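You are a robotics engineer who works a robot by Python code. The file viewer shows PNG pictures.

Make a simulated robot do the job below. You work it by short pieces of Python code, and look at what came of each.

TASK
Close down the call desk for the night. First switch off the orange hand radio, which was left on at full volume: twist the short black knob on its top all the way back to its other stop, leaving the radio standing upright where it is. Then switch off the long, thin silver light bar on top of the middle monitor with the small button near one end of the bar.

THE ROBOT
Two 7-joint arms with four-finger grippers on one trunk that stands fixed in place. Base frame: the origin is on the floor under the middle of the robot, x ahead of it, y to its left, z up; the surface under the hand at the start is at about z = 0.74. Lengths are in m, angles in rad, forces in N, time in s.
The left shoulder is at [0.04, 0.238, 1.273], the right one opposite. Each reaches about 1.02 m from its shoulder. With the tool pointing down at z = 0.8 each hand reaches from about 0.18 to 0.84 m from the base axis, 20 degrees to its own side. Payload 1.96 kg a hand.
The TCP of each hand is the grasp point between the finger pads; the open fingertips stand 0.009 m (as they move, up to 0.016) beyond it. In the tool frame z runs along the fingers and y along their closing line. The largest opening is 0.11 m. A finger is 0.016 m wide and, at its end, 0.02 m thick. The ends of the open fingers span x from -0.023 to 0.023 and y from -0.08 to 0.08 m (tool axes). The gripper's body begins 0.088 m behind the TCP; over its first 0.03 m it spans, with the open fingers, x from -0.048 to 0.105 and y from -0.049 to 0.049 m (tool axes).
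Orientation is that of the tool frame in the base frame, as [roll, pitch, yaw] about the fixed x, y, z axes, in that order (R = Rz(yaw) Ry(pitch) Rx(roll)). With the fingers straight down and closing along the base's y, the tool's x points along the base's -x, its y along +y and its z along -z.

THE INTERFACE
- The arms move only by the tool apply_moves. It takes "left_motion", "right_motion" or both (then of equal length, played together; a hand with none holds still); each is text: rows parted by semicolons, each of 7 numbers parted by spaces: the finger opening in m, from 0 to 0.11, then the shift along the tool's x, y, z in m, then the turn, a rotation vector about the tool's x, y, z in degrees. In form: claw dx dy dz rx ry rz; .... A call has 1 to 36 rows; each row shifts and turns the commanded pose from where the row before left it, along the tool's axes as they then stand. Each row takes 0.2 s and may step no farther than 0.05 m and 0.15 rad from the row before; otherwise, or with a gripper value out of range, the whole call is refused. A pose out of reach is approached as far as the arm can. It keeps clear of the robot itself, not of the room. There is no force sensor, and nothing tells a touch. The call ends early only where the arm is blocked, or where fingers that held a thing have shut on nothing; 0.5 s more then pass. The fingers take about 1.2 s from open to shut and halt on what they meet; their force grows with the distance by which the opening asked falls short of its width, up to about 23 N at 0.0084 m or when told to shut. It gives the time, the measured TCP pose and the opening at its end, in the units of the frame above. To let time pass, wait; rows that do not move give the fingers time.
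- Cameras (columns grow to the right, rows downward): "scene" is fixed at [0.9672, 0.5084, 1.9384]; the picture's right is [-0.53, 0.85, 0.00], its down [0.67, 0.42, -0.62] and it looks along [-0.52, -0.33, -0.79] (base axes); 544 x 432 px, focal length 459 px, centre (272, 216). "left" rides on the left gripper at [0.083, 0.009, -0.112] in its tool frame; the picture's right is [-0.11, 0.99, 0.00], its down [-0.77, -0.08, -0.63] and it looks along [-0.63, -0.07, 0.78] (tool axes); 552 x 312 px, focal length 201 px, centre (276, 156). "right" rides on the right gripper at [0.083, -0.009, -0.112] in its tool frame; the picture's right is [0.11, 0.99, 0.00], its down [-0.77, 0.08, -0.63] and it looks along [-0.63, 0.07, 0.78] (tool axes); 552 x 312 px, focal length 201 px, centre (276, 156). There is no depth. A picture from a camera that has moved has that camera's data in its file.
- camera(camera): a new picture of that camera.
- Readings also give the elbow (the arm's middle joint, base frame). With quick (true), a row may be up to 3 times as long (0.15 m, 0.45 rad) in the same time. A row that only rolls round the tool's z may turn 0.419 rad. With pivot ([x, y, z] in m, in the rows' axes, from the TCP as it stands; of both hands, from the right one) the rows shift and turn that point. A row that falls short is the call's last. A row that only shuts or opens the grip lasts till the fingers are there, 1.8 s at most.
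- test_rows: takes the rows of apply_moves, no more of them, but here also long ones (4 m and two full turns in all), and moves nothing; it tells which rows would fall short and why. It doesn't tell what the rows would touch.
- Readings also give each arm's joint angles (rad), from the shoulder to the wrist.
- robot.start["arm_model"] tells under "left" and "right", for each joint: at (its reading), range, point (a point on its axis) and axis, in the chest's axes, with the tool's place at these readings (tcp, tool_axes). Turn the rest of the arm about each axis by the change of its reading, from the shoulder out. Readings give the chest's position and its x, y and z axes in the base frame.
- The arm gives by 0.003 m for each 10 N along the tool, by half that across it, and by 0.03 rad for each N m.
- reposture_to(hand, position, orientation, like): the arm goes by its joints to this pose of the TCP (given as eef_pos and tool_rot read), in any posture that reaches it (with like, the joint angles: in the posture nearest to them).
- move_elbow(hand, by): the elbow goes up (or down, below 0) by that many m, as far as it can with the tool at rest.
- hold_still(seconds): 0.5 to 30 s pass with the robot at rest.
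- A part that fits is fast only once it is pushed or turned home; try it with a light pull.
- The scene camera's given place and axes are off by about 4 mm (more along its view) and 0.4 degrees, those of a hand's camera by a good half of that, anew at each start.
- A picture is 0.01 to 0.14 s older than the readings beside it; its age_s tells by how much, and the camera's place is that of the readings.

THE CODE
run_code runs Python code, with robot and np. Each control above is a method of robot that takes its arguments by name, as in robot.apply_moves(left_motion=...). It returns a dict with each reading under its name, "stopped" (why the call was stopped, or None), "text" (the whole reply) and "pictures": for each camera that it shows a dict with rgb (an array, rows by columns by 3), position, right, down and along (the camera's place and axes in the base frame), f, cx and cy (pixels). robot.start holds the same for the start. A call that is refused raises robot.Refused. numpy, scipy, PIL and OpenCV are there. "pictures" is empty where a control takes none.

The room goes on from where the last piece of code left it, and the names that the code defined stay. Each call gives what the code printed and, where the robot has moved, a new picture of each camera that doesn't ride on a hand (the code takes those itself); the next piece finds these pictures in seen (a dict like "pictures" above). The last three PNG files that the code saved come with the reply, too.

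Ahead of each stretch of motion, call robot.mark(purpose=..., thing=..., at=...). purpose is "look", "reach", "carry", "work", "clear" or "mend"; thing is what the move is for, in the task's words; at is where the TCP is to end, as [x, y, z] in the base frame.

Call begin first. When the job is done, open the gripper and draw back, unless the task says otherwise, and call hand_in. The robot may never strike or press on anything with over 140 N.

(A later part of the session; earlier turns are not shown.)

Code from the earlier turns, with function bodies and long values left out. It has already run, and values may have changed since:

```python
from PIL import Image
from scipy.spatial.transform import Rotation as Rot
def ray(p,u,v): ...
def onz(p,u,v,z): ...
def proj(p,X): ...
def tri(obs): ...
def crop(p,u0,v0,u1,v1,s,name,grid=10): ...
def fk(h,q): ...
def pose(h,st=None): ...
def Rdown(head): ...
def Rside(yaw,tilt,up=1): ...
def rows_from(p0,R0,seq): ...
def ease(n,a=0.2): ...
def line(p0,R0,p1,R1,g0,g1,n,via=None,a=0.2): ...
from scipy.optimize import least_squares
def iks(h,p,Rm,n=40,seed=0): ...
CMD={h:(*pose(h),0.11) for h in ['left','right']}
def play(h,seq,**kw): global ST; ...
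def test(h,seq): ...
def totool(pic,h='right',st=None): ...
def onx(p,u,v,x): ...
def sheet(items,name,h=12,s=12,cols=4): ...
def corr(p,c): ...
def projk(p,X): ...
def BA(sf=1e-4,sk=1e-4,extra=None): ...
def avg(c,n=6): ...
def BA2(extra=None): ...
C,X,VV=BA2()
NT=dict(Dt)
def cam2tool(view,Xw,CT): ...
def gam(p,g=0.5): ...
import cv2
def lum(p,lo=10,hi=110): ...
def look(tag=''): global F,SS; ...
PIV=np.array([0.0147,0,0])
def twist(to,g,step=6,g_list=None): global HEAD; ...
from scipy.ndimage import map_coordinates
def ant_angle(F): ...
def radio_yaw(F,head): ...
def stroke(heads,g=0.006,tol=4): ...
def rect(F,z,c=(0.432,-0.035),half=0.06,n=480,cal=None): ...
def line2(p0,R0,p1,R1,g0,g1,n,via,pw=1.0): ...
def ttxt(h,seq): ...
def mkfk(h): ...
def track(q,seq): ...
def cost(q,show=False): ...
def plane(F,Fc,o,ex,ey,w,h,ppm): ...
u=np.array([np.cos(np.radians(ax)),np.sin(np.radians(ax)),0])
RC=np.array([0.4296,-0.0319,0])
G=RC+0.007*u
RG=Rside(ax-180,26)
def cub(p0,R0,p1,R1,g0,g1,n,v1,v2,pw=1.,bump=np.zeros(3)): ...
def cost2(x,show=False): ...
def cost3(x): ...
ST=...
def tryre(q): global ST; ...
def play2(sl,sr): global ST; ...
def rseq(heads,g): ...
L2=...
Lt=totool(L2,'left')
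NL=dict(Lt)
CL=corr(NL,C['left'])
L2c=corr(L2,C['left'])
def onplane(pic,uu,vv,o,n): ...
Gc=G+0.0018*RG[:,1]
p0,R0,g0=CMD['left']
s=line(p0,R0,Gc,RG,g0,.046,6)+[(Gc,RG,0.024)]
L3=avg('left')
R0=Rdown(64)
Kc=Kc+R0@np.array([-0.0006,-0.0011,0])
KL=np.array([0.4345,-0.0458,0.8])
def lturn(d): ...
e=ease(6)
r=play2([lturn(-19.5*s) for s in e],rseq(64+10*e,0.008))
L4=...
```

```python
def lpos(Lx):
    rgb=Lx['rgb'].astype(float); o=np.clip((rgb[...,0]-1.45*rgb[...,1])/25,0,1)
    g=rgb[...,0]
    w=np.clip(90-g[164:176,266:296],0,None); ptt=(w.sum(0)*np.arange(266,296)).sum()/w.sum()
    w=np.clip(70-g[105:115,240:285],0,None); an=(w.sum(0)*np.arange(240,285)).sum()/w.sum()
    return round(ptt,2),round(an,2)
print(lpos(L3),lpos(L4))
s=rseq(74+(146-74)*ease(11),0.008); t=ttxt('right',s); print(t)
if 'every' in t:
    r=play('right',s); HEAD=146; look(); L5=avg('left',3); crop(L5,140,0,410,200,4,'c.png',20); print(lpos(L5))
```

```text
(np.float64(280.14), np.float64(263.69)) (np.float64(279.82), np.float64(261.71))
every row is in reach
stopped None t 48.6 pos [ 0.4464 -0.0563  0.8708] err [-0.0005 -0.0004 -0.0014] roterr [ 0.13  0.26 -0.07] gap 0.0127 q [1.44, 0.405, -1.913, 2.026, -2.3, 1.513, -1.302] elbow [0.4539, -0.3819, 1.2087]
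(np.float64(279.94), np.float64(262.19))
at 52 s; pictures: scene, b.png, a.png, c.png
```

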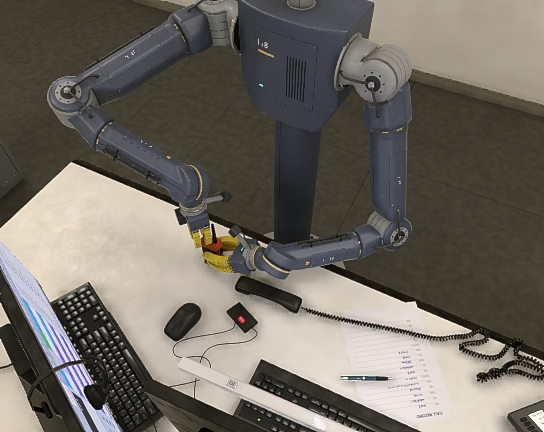

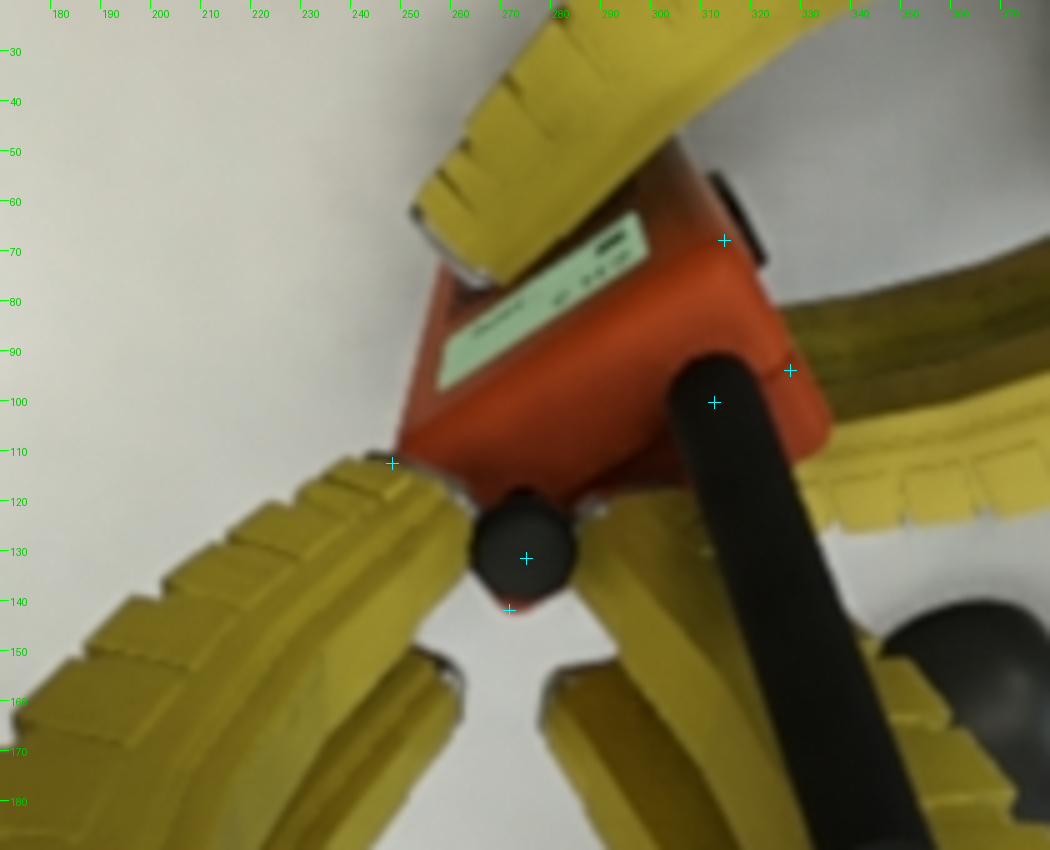

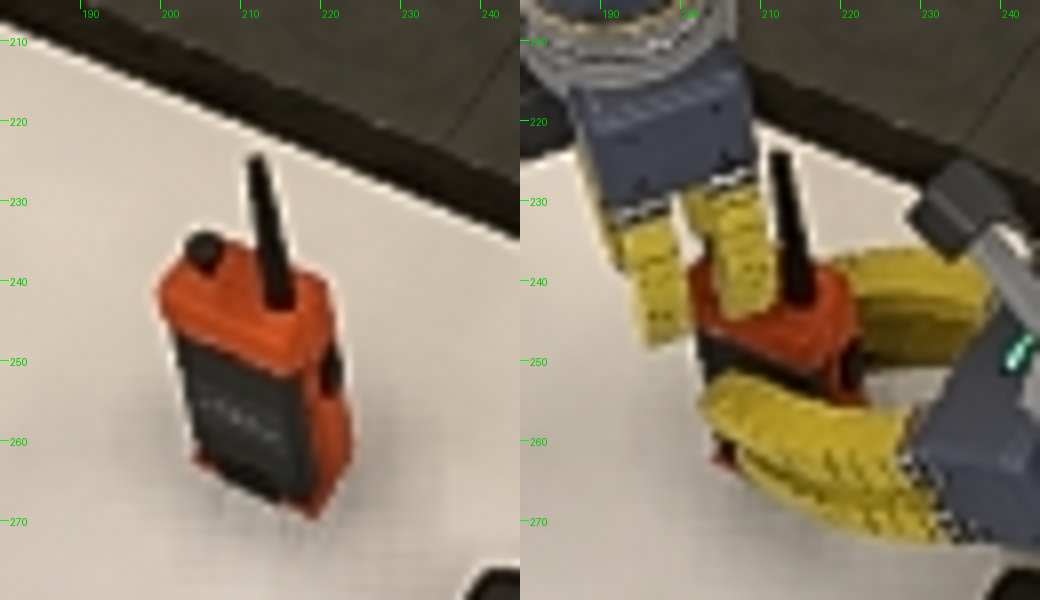

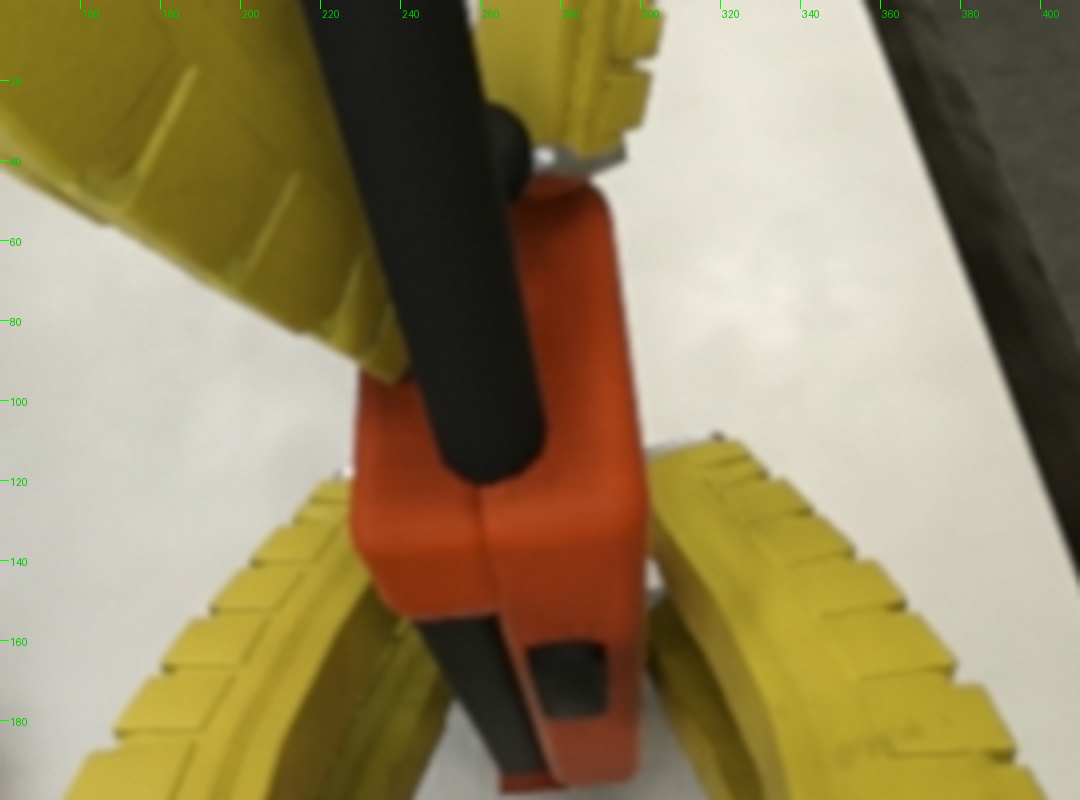

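```python
F146=F
s=rseq([146],0.021)+rseq(146+(44-146)*ease(8),0.021)
print(ttxt('right',s))
def play_piv(heads,gs):
    # roll about the knob axis by pivot rows
    global ST,HEAD
    rows=[];h0=HEAD
    for h,g in zip(heads,gs): rows.append('%.4f 0 0 0 0 0 %.3f'%(g,-(h-h0))); h0=h
    r=robot.apply_moves(right_motion='; '.join(rows),pivot=PIV.tolist()); ST=r; HEAD=h0; CMD['right']=rseq([h0],gs[-1])[0]
    p,Rm=pose('right'); print('stopped',r['stopped'],'t',r['time'],p,np.round(p-CMD['right'][0],4),np.round(np.degrees(Rot.from_matrix(Rm@CMD['right'][1].T).as_rotvec()),2),r['right_finger_gap'],r['left_eef_pos'],r['left_tool_rot'])
    return r
hs=[146]+list(146+(44-146)*ease(8))
r=play_piv(hs,[0.021]*len(hs))
F=avg('right',3); crop(F,200,60,340,180,8,'b.png'); L6=avg('left',3); print(lpos(L6)); crop(L6,140,0,410,200,4,'c.png',20)
```

```text
every row is in reach
Traceback (most recent call last):
  File "code37", line 14, in <module>
    r=play_piv(hs,[0.021]*len(hs))
  File "code37", line 10, in play_piv
    r=robot.apply_moves(right_motion='; '.join(rows),pivot=PIV.tolist()); ST=r; HEAD=h0; CMD['right']=rseq([h0],gs[-1])[0]
Refused: row 3 steps farther than a row can; nothing moved
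at 54 s; pictures: scene
```

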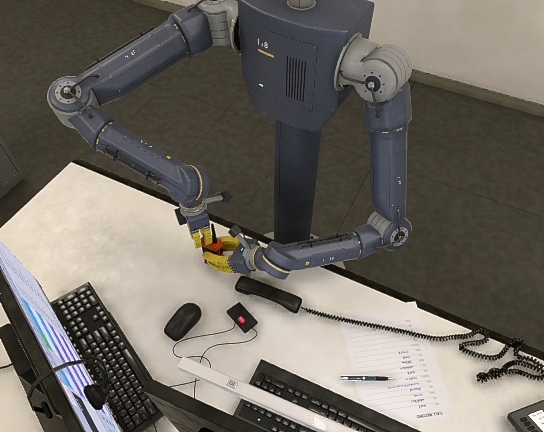

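```python
s=rseq([146],0.021)+rseq(146+(44-146)*ease(14,0.1),0.021)
r=play('right',s); HEAD=44; print(r['left_eef_pos'],r['left_tool_rot'])
F=avg('right',3); crop(F,200,60,340,180,8,'b.png'); L6=avg('left',3); print(lpos(L6)); crop(L6,140,0,410,200,4,'c.png',20)
```

```text
stopped None t 59.6 pos [ 0.4237 -0.0582  0.8723] err [-0.0005 -0.0003  0.0001] roterr [ 0.07  0.23 -0.11] gap 0.0232 q [1.159, 0.456, -1.585, 2.093, -2.611, 1.93, 0.248] elbow [0.4181, -0.4023, 1.107]
[0.4315, -0.0243, 0.8028] [-3.123, -1.12, -1.494]
(np.float64(279.48), np.float64(261.26))
at 61 s; pictures: scene, b.png, c.png
```

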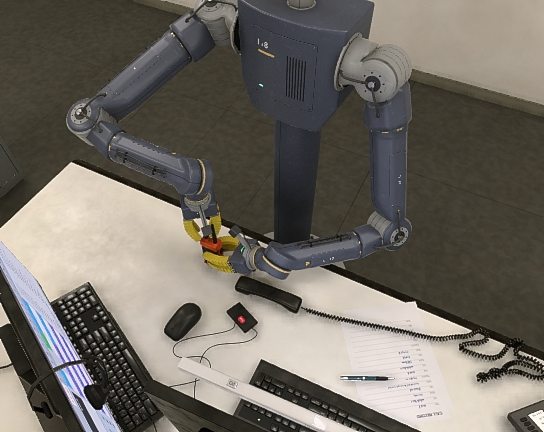

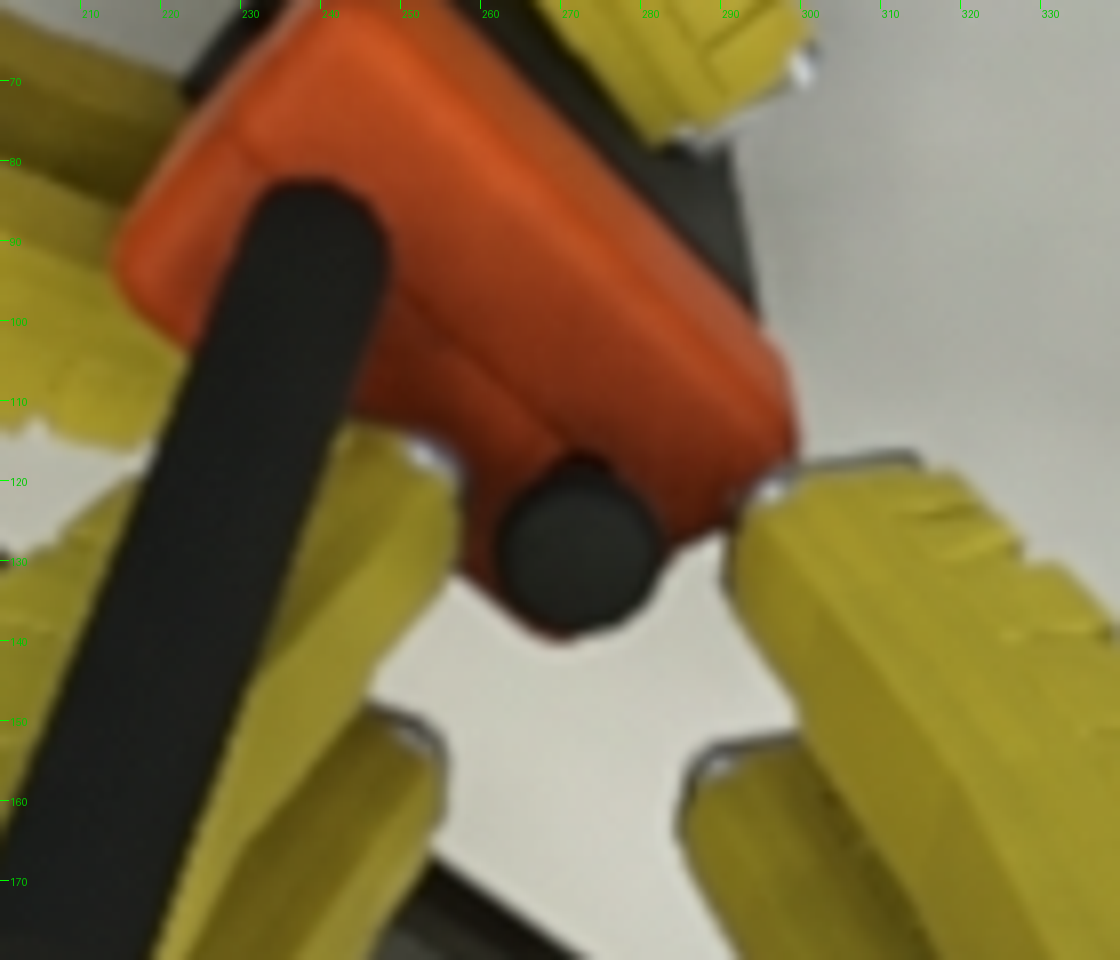

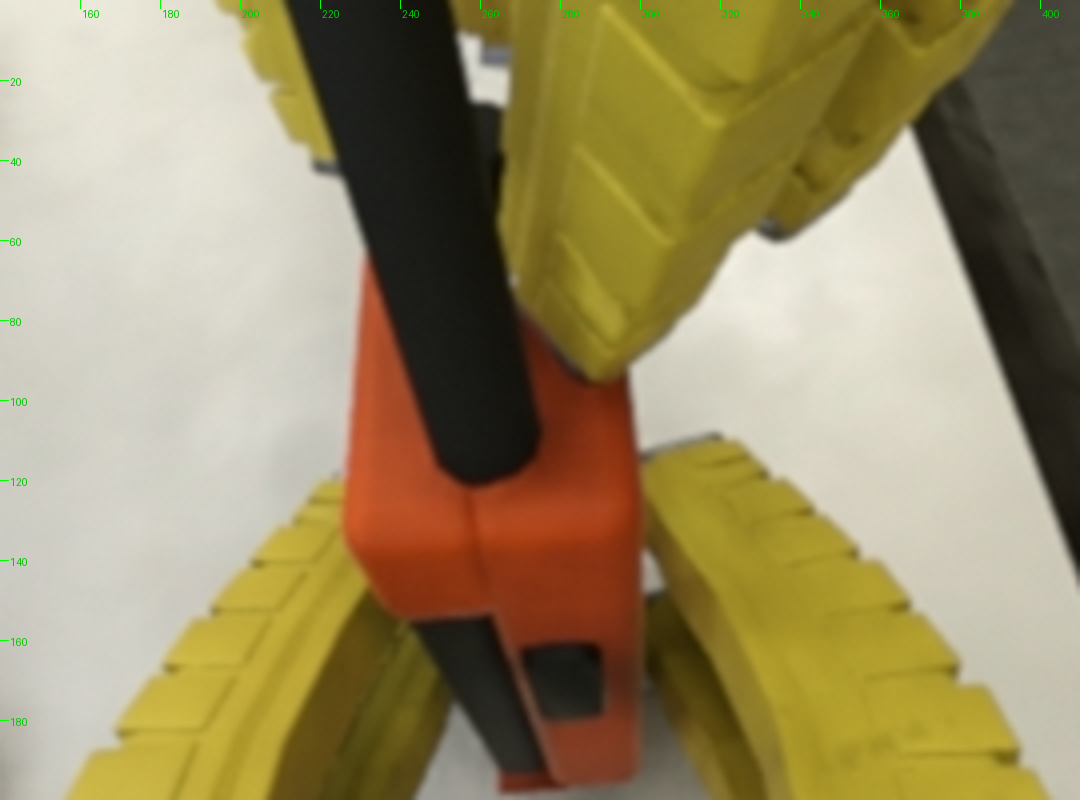

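```python
Kc=Kc+Rdown(44)@np.array([0,-0.0007,0])
s=rseq([44],0.018)+rseq([44],0.008)+rseq(44+(146-44)*ease(15,0.12),0.008)
r=play('right',s); HEAD=146; print(r['left_eef_pos'],r['left_tool_rot'])
F=avg('right',3); crop(F,200,30,360,170,7,'b.png'); L7=avg('left',3); print(lpos(L7)); crop(L7,140,0,410,200,4,'c.png',20)
```

```text
stopped None t 67.5 pos [ 0.4452 -0.0553  0.8714] err [-0.0013  0.0001 -0.0008] roterr [ 0.06 -0.18 -0.12] gap 0.013 q [1.443, 0.401, -1.918, 2.032, -2.306, 1.511, -1.292] elbow [0.4554, -0.3825, 1.2057]
[0.4309, -0.0243, 0.8029] [-3.134, -1.119, -1.494]
(np.float64(280.44), np.float64(263.8))
at 69 s; pictures: scene, b.png, c.png
```

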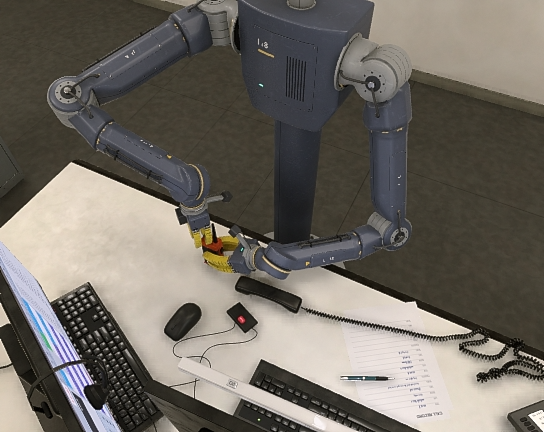

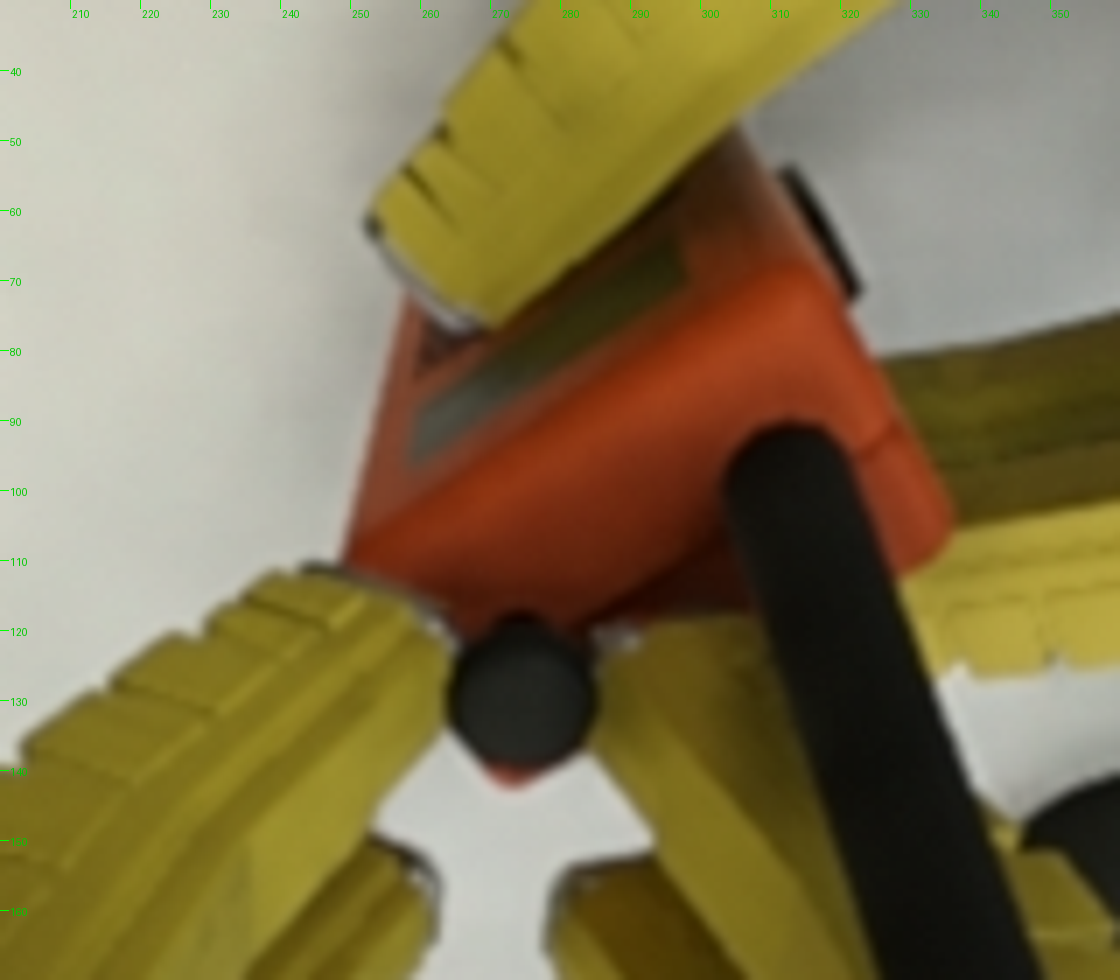

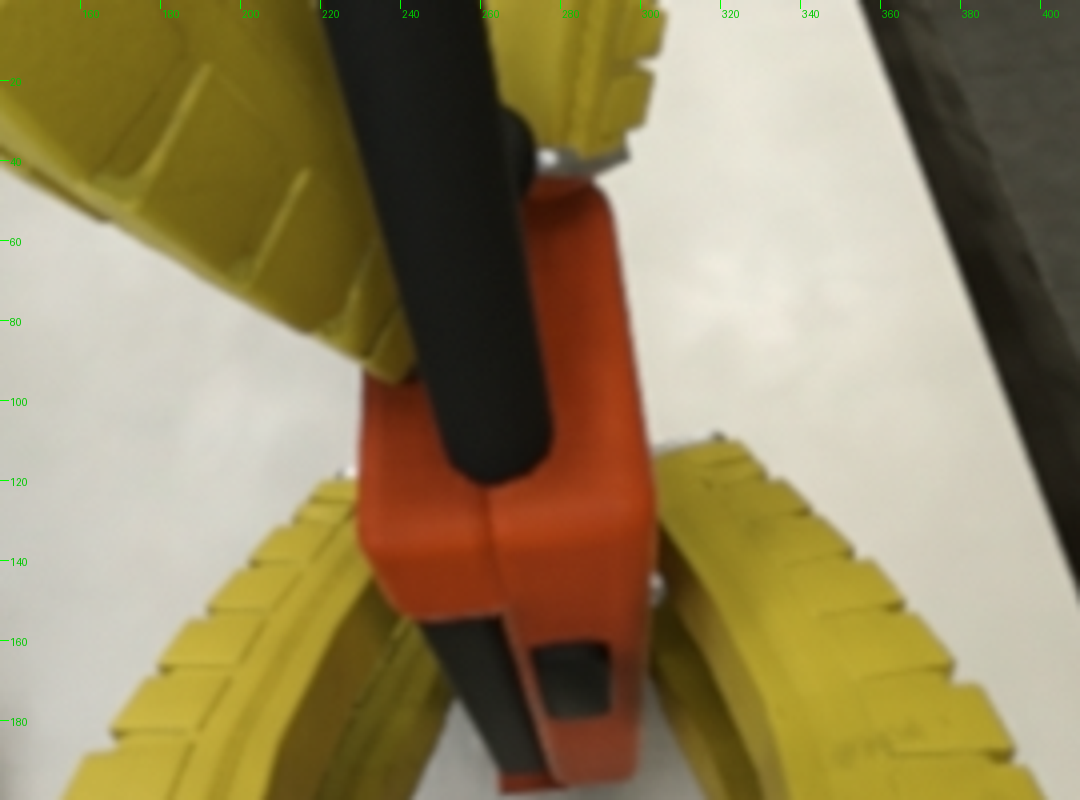

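```python
F146b=F
def shift(a,b,box):
    u0,v0,u1,v1=box
    ga=cv2.cvtColor(a['rgb'],cv2.COLOR_RGB2GRAY).astype('f'); gb=cv2.cvtColor(b['rgb'],cv2.COLOR_RGB2GRAY).astype('f')
    w=np.array([[1,0,u0],[0,1,v0]],'f')
    try: cc,w=cv2.findTransformECC(ga[v0:v1,u0:u1].copy(),gb,w,cv2.MOTION_TRANSLATION,(3,100,1e-6),None,1)
    except Exception as e: return None
    return np.round(w[:,2]-[u0,v0],2).tolist(),round(cc,3)
for nm,box in [('knob',(262,118,287,144)),('ant base',(299,85,325,108)),('ptt',(306,48,328,76)),('corner',(322,92,342,116)),('near corner',(243,92,256,110)),('L tip',(247,50,275,80)),('mouse',(345,135,385,175)),('finger l',(215,112,245,135)),('far fingers',(250,145,300,175))]: print('R',nm,shift(F146,F146b,box))
for nm,box in [('knob',(266,22,277,54)),('far corner',(280,46,300,64)),('ant base',(244,104,282,126)),('near corner',(292,118,306,140)),('ptt',(268,156,296,184)),('bottom',(258,186,304,202)),('desk edge',(350,20,420,120)),('mouse',(60,90,170,190))]: print('L',nm,shift(L5,L7,box),shift(L6,L5,box))
Image.fromarray(np.vstack([np.hstack([F146['rgb'],F146b['rgb']]),np.hstack([L5['rgb'],L7['rgb']])])).save('a.png')
d=lambda a,b:np.clip(128+3*(a['rgb'].astype(float)-b['rgb']),0,255).astype(np.uint8)
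Image.fromarray(np.vstack([d(F146,F146b),d(L5,L7)])).resize((1104,1248)).save('b.png')
```

```text
R knob ([-0.08, -0.26], 0.999)
R ant base ([-0.29, -0.29], 0.999)
R ptt ([-0.26, -0.4], 0.997)
R corner ([-0.22, 0.23], 0.993)
R near corner ([-0.2, -0.16], 0.999)
R L tip ([-0.08, -0.28], 0.966)
R mouse ([-0.51, -0.23], 0.998)
R finger l ([0.25, 0.04], 0.998)
R far fingers ([-0.01, 0.05], 0.999)
L knob ([1.03, 0.29], 0.997) ([-0.79, -0.35], 0.186)
L far corner ([0.52, 0.12], 0.999) ([3.69, -3.73], 0.766)
L ant base ([1.63, 0.18], 0.998) ([0.47, -0.29], 0.928)
L near corner ([1.01, -5.09], 0.829) ([1.37, 2.57], 0.957)
L ptt ([0.6, 0.05], 0.99) ([0.85, -0.2], 0.982)
L bottom ([-0.02, -0.06], 0.998) ([-0.13, 0.18], 0.987)
L desk edge ([-1.4, -0.2], 1.0) ([-0.77, -1.75], 0.944)
L mouse ([-1.82, 0.01], 0.999) ([-0.33, 0.22], 0.998)
at 69 s; pictures: a.png, b.png
```

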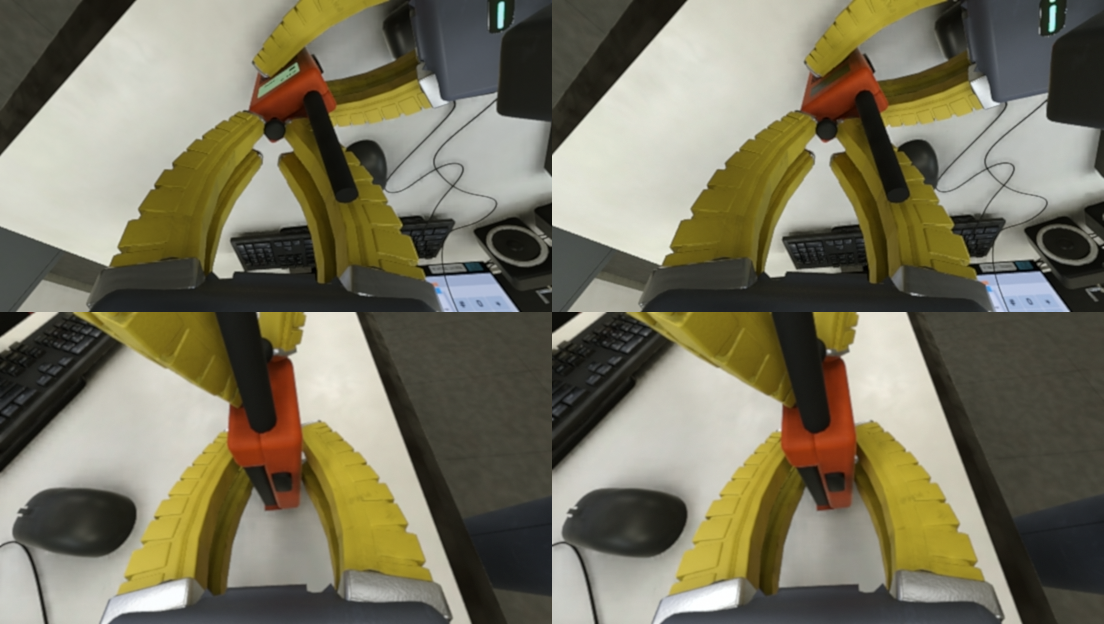

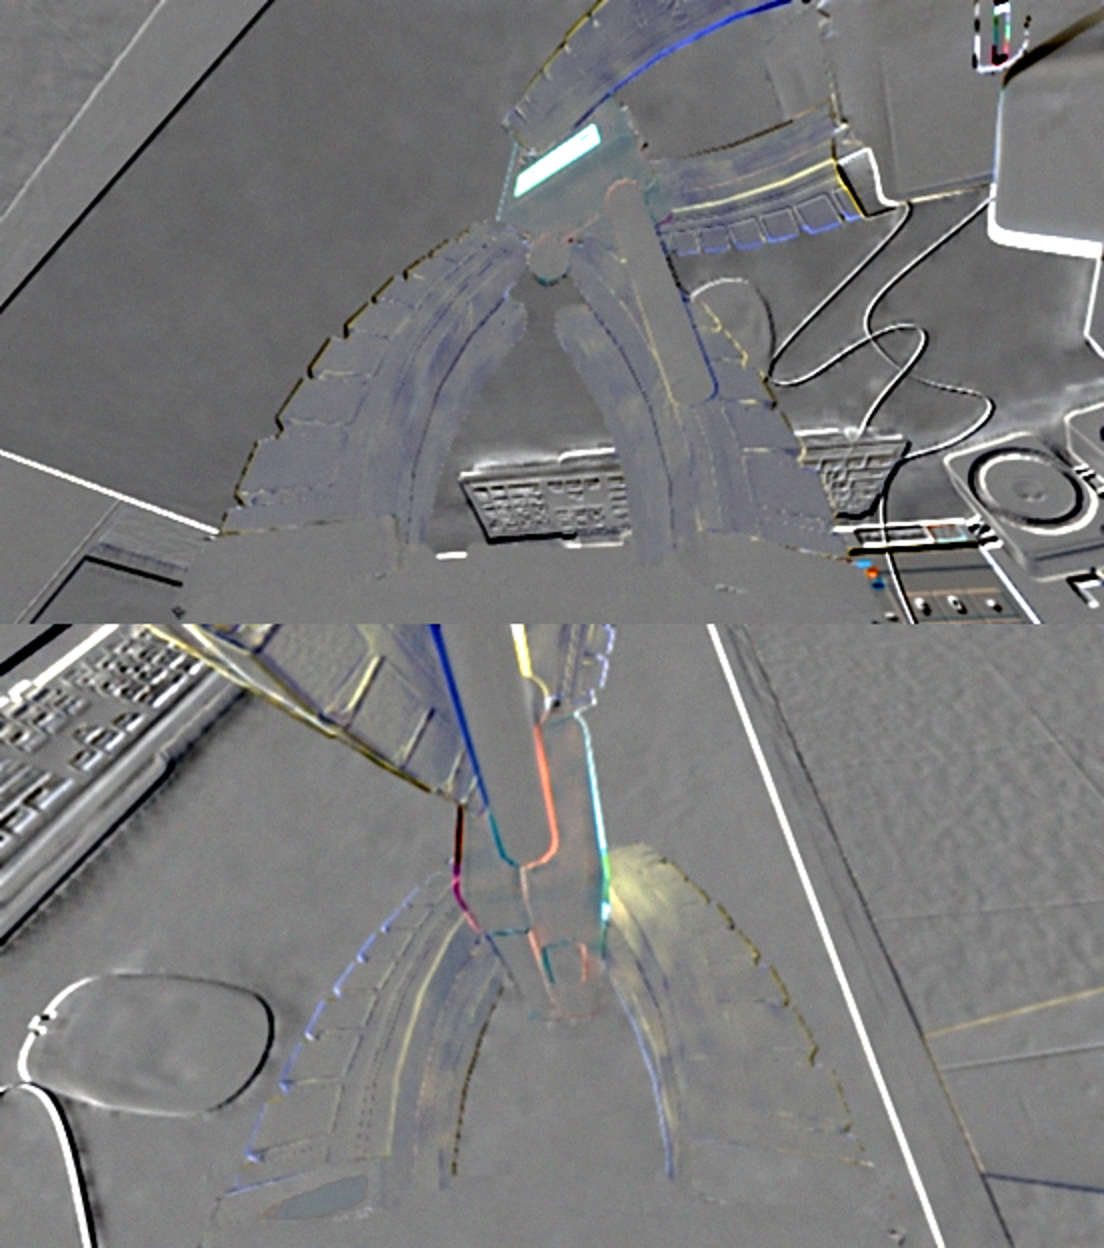

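```python
def relpose(a,b,cal,boxes):
    ac=corr(a,cal); H,Wd=a['rgb'].shape[:2]
    ga=cv2.GaussianBlur(cv2.cvtColor(a['rgb'],cv2.COLOR_RGB2GRAY).astype('f'),(0,0),1); gb=cv2.GaussianBlur(cv2.cvtColor(b['rgb'],cv2.COLOR_RGB2GRAY).astype('f'),(0,0),1)
    D_=[]
    for (u0,v0,u1,v1),z in boxes:
        uu,vv=np.meshgrid(np.arange(u0,u1),np.arange(v0,v1)); uu=uu.ravel(); vv=vv.ravel()
        d=ac['along']+ac['right']*((uu+.5-ac['cx'])/ac['f'])[:,None]+ac['down']*((vv+.5-ac['cy'])/ac['f'])[:,None]
        D_.append((d*((z-ac['position'][2])/d[:,2])[:,None],ga[vv,uu]))
    def f(x):
        res=[]
        for d,I in D_:
            e=(d-x[:3])@Rot.from_rotvec(x[3:6]).as_matrix(); zz=e@ac['along']
            J=map_coordinates(gb.astype(float),[ac['cy']+ac['f']*(e@ac['down'])/zz-.5,ac['cx']+ac['f']*(e@ac['right'])/zz-.5],order=1,mode='nearest')
            res.append((J-J.mean())*I.std()/J.std()-(I-I.mean()))
        return np.concatenate(res)
    r_=least_squares(f,np.full(6,1e-4),x_scale=1e-3,diff_step=None,loss='soft_l1',f_scale=3)
    return np.round(r_.x[:3]*1000,2),np.round(np.degrees(r_.x[3:]),3)
RB=[((10,10,130,150),.742),((5,215,100,275),.742),((225,225,300,268),.76),((395,125,510,210),.742),((425,212,460,250),.76)]
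LB=[((5,5,70,100),.76),((5,170,145,255),.765),((350,5,420,140),.742),((420,150,480,305),.742)]
print('right',relpose(F146,F146b,C['right'],RB))
print('left 6->5',relpose(L6,L5,C['left'],LB)); print('left 6->7',relpose(L6,L7,C['left'],LB)); print('left 6->4',relpose(L6,L4,C['left'],LB))
```

```text
right (array([-1.7 ,  0.36, -0.3 ]), array([-0.112, -0.404,  0.096]))
left 6->5 (array([-0.25, -0.08,  0.04]), array([-0.03 , -0.055,  0.   ]))
left 6->7 (array([ 0.02, -0.05,  0.25]), array([ 0.113,  0.209, -0.244]))
left 6->4 (array([ 0.31,  0.01, -0.02]), array([0.003, 0.066, 0.132]))
at 69 s; pictures: none, as the robot has not moved
```

```python
s=rseq([146],0.021)
Kc=Kc+np.array([0.0004,-0.0002,0])
s+=rseq(146+(90-146)*ease(8,0.1),0.021)+rseq([90],0.0085)+rseq(90+(146-90)*ease(9,0.12),0.0085)
r=play('right',s); HEAD=146; print(r['left_eef_pos'],r['left_tool_rot'])
L8=avg('left',2); F146c=avg('right',3); crop(F146c,200,30,360,170,7,'b.png'); print(lpos(L8)); crop(L8,140,0,410,200,4,'c.png',20)
```

```text
stopped None t 76.8 pos [ 0.448 -0.055  0.872] err [ 0.0011  0.0006 -0.0002] roterr [ 0.2  -0.07  0.05] gap 0.011 q [1.449, 0.403, -1.922, 2.028, -2.299, 1.504, -1.3] elbow [0.4583, -0.3851, 1.2105]
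[0.4308, -0.0242, 0.8026] [-3.126, -1.12, -1.498]
(np.float64(281.04), np.float64(266.12))
at 78 s; pictures: scene, b.png, c.png
```

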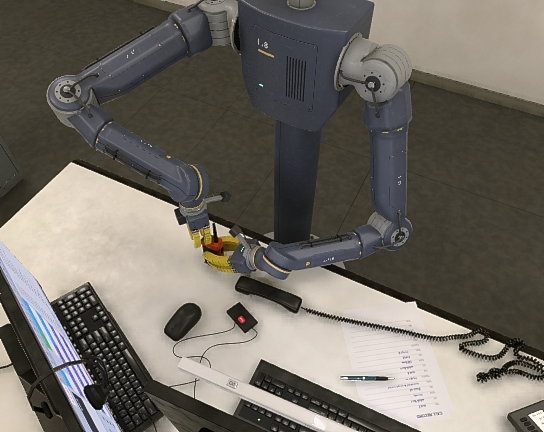

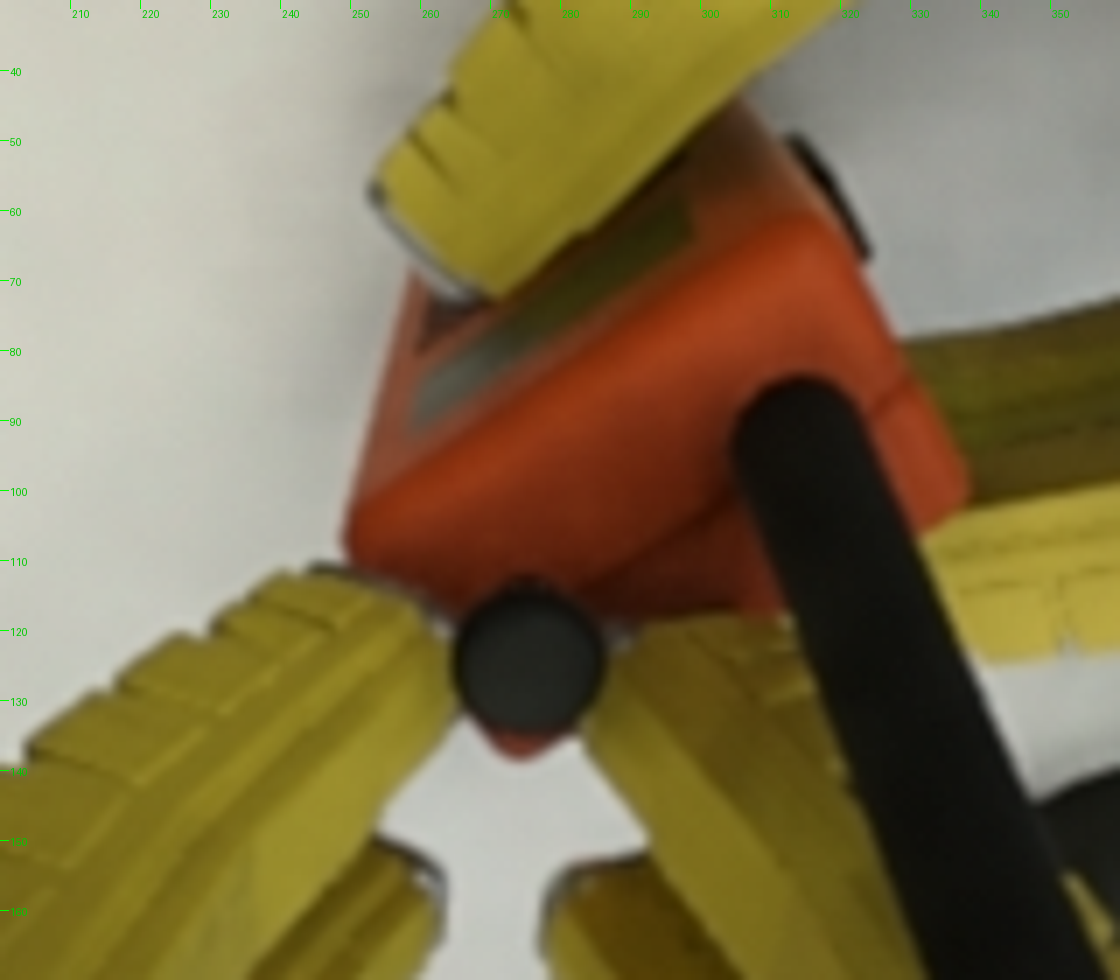

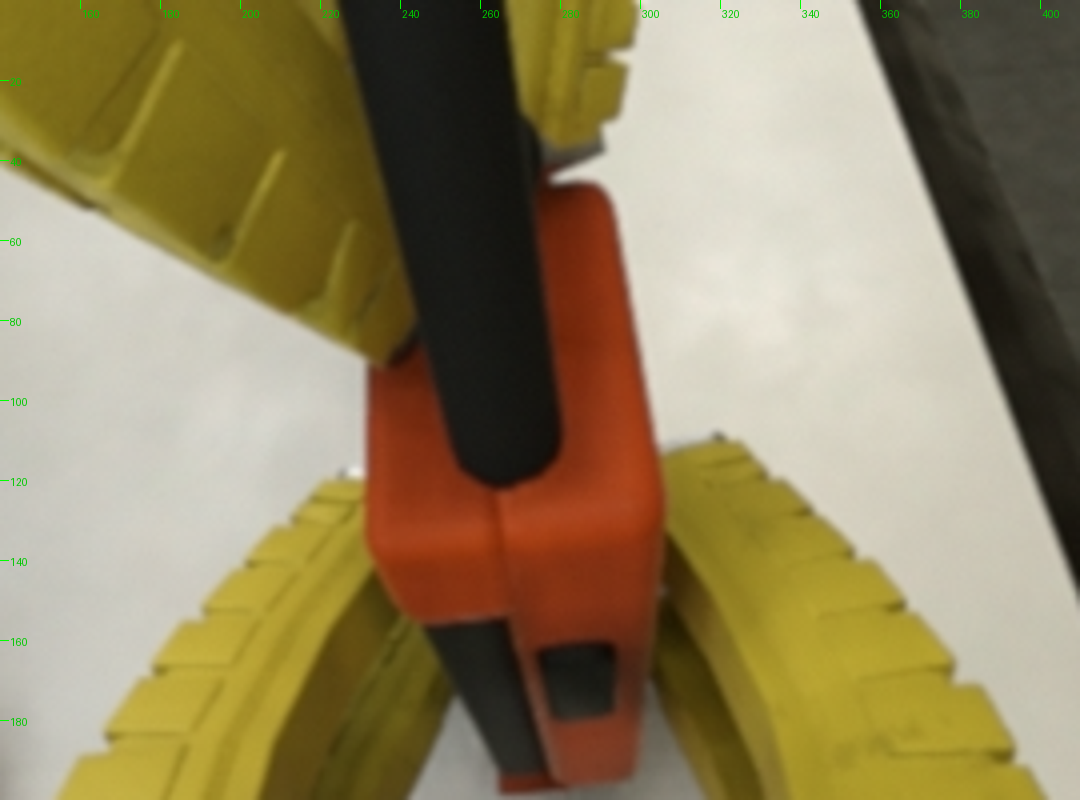

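```python
RREST=np.array([0.385,-0.12,1.07])
robot.mark(purpose='clear',thing='orange hand radio',at=RREST.tolist())
pL,RL,gL=CMD['left']; pR,RR,gR=CMD['right']
r=play2([(pL,RL,gL),(pL,RL,0.058)],[(pR,RR,0.026),(pR,RR,0.026)])
look()
BT=np.array([0.8122,0.3398,1.2316])
def Rpress(dx,dy,head=191.4):
    Rb=Rdown(head); d=np.array([dx,dy,np.sqrt(1-dx*dx-dy*dy)])
    ax_=np.cross(d,[0,0,1.]); return Rb@Rot.from_rotvec(ax_/np.linalg.norm(ax_)*np.arccos(d[2])).as_matrix()
u95=np.array([np.cos(np.radians(95)),np.sin(np.radians(95)),0])
back=pL+0.07*u95+[0,0,0.025]
for dx,dy,hd in [(.5,.3,191),(.5,-.3,191),(.6,.3,191),(.6,-.3,191),(.45,.45,225),(.45,-.45,225),(.35,-.5,245)]:
    RP=Rpress(dx,dy,hd); tip=np.array([0.021,0.014*np.sign(dy),0.014]); pp=BT-RP@tip; hov=pp+[-0.015,0,0.06]
    s=line(pL,RL,back,RL,.058,.058,4)+cub(back,RL,hov,RP,.058,0,26,back+[0.02,0.12,0.08],[0.6,0.34,1.33])+line(hov,RP,pp,RP,0,0,4)
    print(dx,dy,hd,np.round(RP[:,2],2),ttxt('left',s))
```

```text
stopped None t 79.8
left pos [ 0.4325 -0.0241  0.8013] err [0.0004 0.0001 0.0013] roterr [-0.13  0.18 -0.06] gap 0.0597 q [0.169, 0.372, -0.602, 1.85, 1.614, -1.199, 2.48] elbow [0.1396, 0.3829, 0.8664]
right pos [ 0.447  -0.0567  0.8719] err [ 0.0001 -0.0011 -0.0003] roterr [ 0.17 -0.12 -0.35] gap 0.0278 q [1.447, 0.405, -1.92, 2.032, -2.3, 1.506, -1.288] elbow [0.4511, -0.3867, 1.209]
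0.5 0.3 191 [ 0.55 -0.2  -0.81] every row is in reach
0.5 -0.3 191 [ 0.43  0.39 -0.81] every row is in reach
0.6 0.3 191 [ 0.65 -0.18 -0.74] every row is in reach
0.6 -0.3 191 [ 0.53  0.41 -0.74] every row is in reach
0.45 0.45 225 [ 0.64 -0.   -0.77] every row is in reach
0.45 -0.45 225 [ 0.    0.64 -0.77] left hand would fall short: row 30 (row 30: the arm is stretched; short by 0.006 m and 0.017 rad; no clear posture reaches the last pose from here; it does with the tool turned by [-0.367, -0.279, -0.227] rad about the base axes)
0.35 -0.5 245 [-0.31  0.53 -0.79] left hand would fall short: row 21, 22, 23, 24, 25, 26, 28 (row 21: joint 5 at its end (1 is at the shoulder); short by 0.038 m and 0.087 rad; no clear posture reaches the last pose from here)
at 80 s; pictures: scene, b.png, a.png
```

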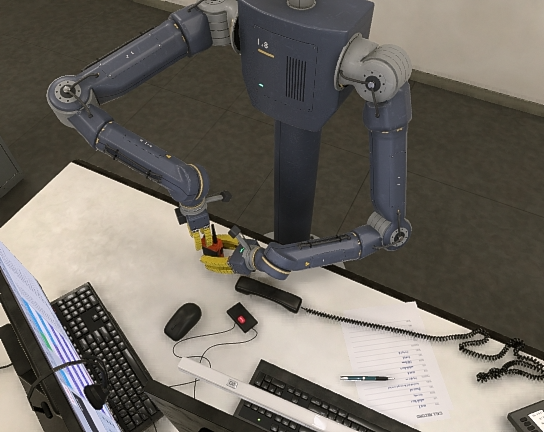

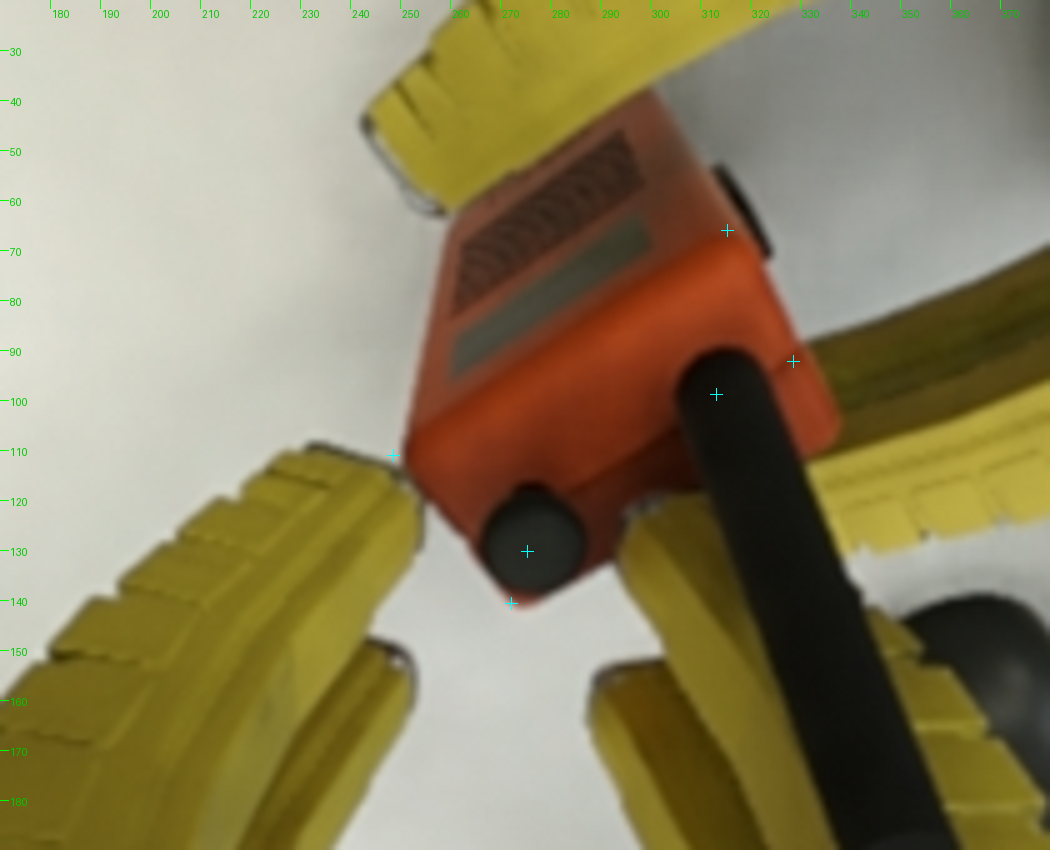

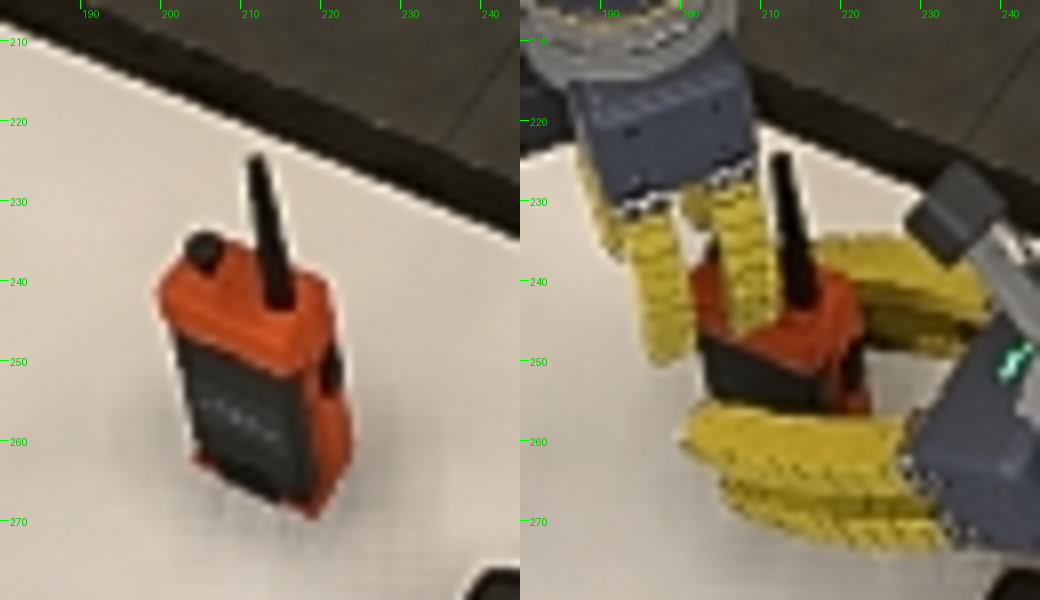

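```python
RP=Rpress(.45,.32,198); TIP=np.array([0.021,0.014,0.014]); pp=BT-RP@TIP; hov=pp+[-0.025,0,0.06]
def path(pts,n,a=0.15):
    from scipy.interpolate import BSpline
    pts=np.array(pts); k=3; m=len(pts); kn=np.r_[[0]*k,np.linspace(0,1,m-k+1),[1]*k]
    P_=BSpline(kn,pts,k)(np.linspace(0,1,600)); d=np.r_[0,np.cumsum(np.linalg.norm(np.diff(P_,axis=0),axis=1))]
    e=ease(n,a); return np.stack([np.interp(e*d[-1],d,P_[:,i]) for i in range(3)],1),e,d[-1]
n=27
PL,e,ln=path([pL,pL+0.06*u95+[0,0,.012],pL+0.14*u95+[0,0,.04],[0.47,0.27,1.05],[0.6,0.33,1.33],hov],n)
rv=Rot.from_matrix(RL.T@RP).as_rotvec()
sm=lambda x:np.clip(x,0,1)
sl=[(p,RL@Rot.from_rotvec(rv*sm((s-0.07)/0.93)).as_matrix(),0.058*(1-sm((s-0.15)/0.6))) for p,s in zip(PL,e)]
PR,e2,_=path([pR,pR+[0,0,.08],pR+[0,0,.15],pR+[0,0,.17],RREST],12)
sr=[(p,RR,0.026+0.084*sm((s-.5)/.45)) for p,s in zip(PR,e2)]; sr+=[sr[-1]]*(n-12)
print(ln,np.round(PL,3)[::2],np.round(PR,3))
robot.mark(purpose='reach',thing='small button of the silver light bar',at=pp.tolist())
r=play2(sl,sr)
if r:
    H1=avg('left',8); STH1=dict(ST); crop(H1,0,0,552,312,2,'a.png',50); uv=proj(corr(H1,C['left']),BT); print(uv); u_,v_=uv.astype(int); crop(H1,u_-50,v_-30,u_+50,v_+60,10,'b.png')
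    S3=avg('scene',8); crop(S3,170,300,330,420,7,'c.png')
```

```text
0.8587468472856462 [[ 0.431 -0.015  0.802]
 [ 0.428  0.029  0.814]
 [ 0.427  0.093  0.845]
 [ 0.434  0.145  0.892]
 [ 0.448  0.188  0.947]
 [ 0.466  0.224  1.007]
 [ 0.488  0.252  1.068]
 [ 0.513  0.276  1.13 ]
 [ 0.545  0.295  1.191]
 [ 0.588  0.311  1.245]
 [ 0.643  0.323  1.287]
 [ 0.71   0.331  1.311]
 [ 0.772  0.335  1.318]
 [ 0.8    0.337  1.317]] [[ 0.447 -0.056  0.882]
 [ 0.447 -0.056  0.905]
 [ 0.447 -0.056  0.929]
 [ 0.447 -0.056  0.952]
 [ 0.447 -0.056  0.976]
 [ 0.447 -0.056  0.999]
 [ 0.446 -0.056  1.023]
 [ 0.436 -0.066  1.041]
 [ 0.422 -0.081  1.051]
 [ 0.407 -0.097  1.06 ]
 [ 0.392 -0.113  1.067]
 [ 0.385 -0.12   1.07 ]]
stopped None t 85.7
left pos [0.7998 0.3353 1.3175] err [-0.0003 -0.0012  0.0003] roterr [-0.14  0.18 -0.12] gap 0.0002 q [1.466, 0.454, -0.452, 1.162, 1.724, -2.367, 1.497] elbow [0.4466, 0.4191, 1.2605]
right pos [ 0.3867 -0.1211  1.0681] err [ 0.0017 -0.0011 -0.0019] roterr [ 0.08  0.08 -0.3 ] gap 0.1102 q [1.772, 0.602, -1.726, 2.375, -2.005, 1.707, -1.309] elbow [0.4166, -0.4644, 1.3448]
[301.35699156  70.1372323 ]
at 86 s; pictures: scene, a.png, b.png, c.png
```

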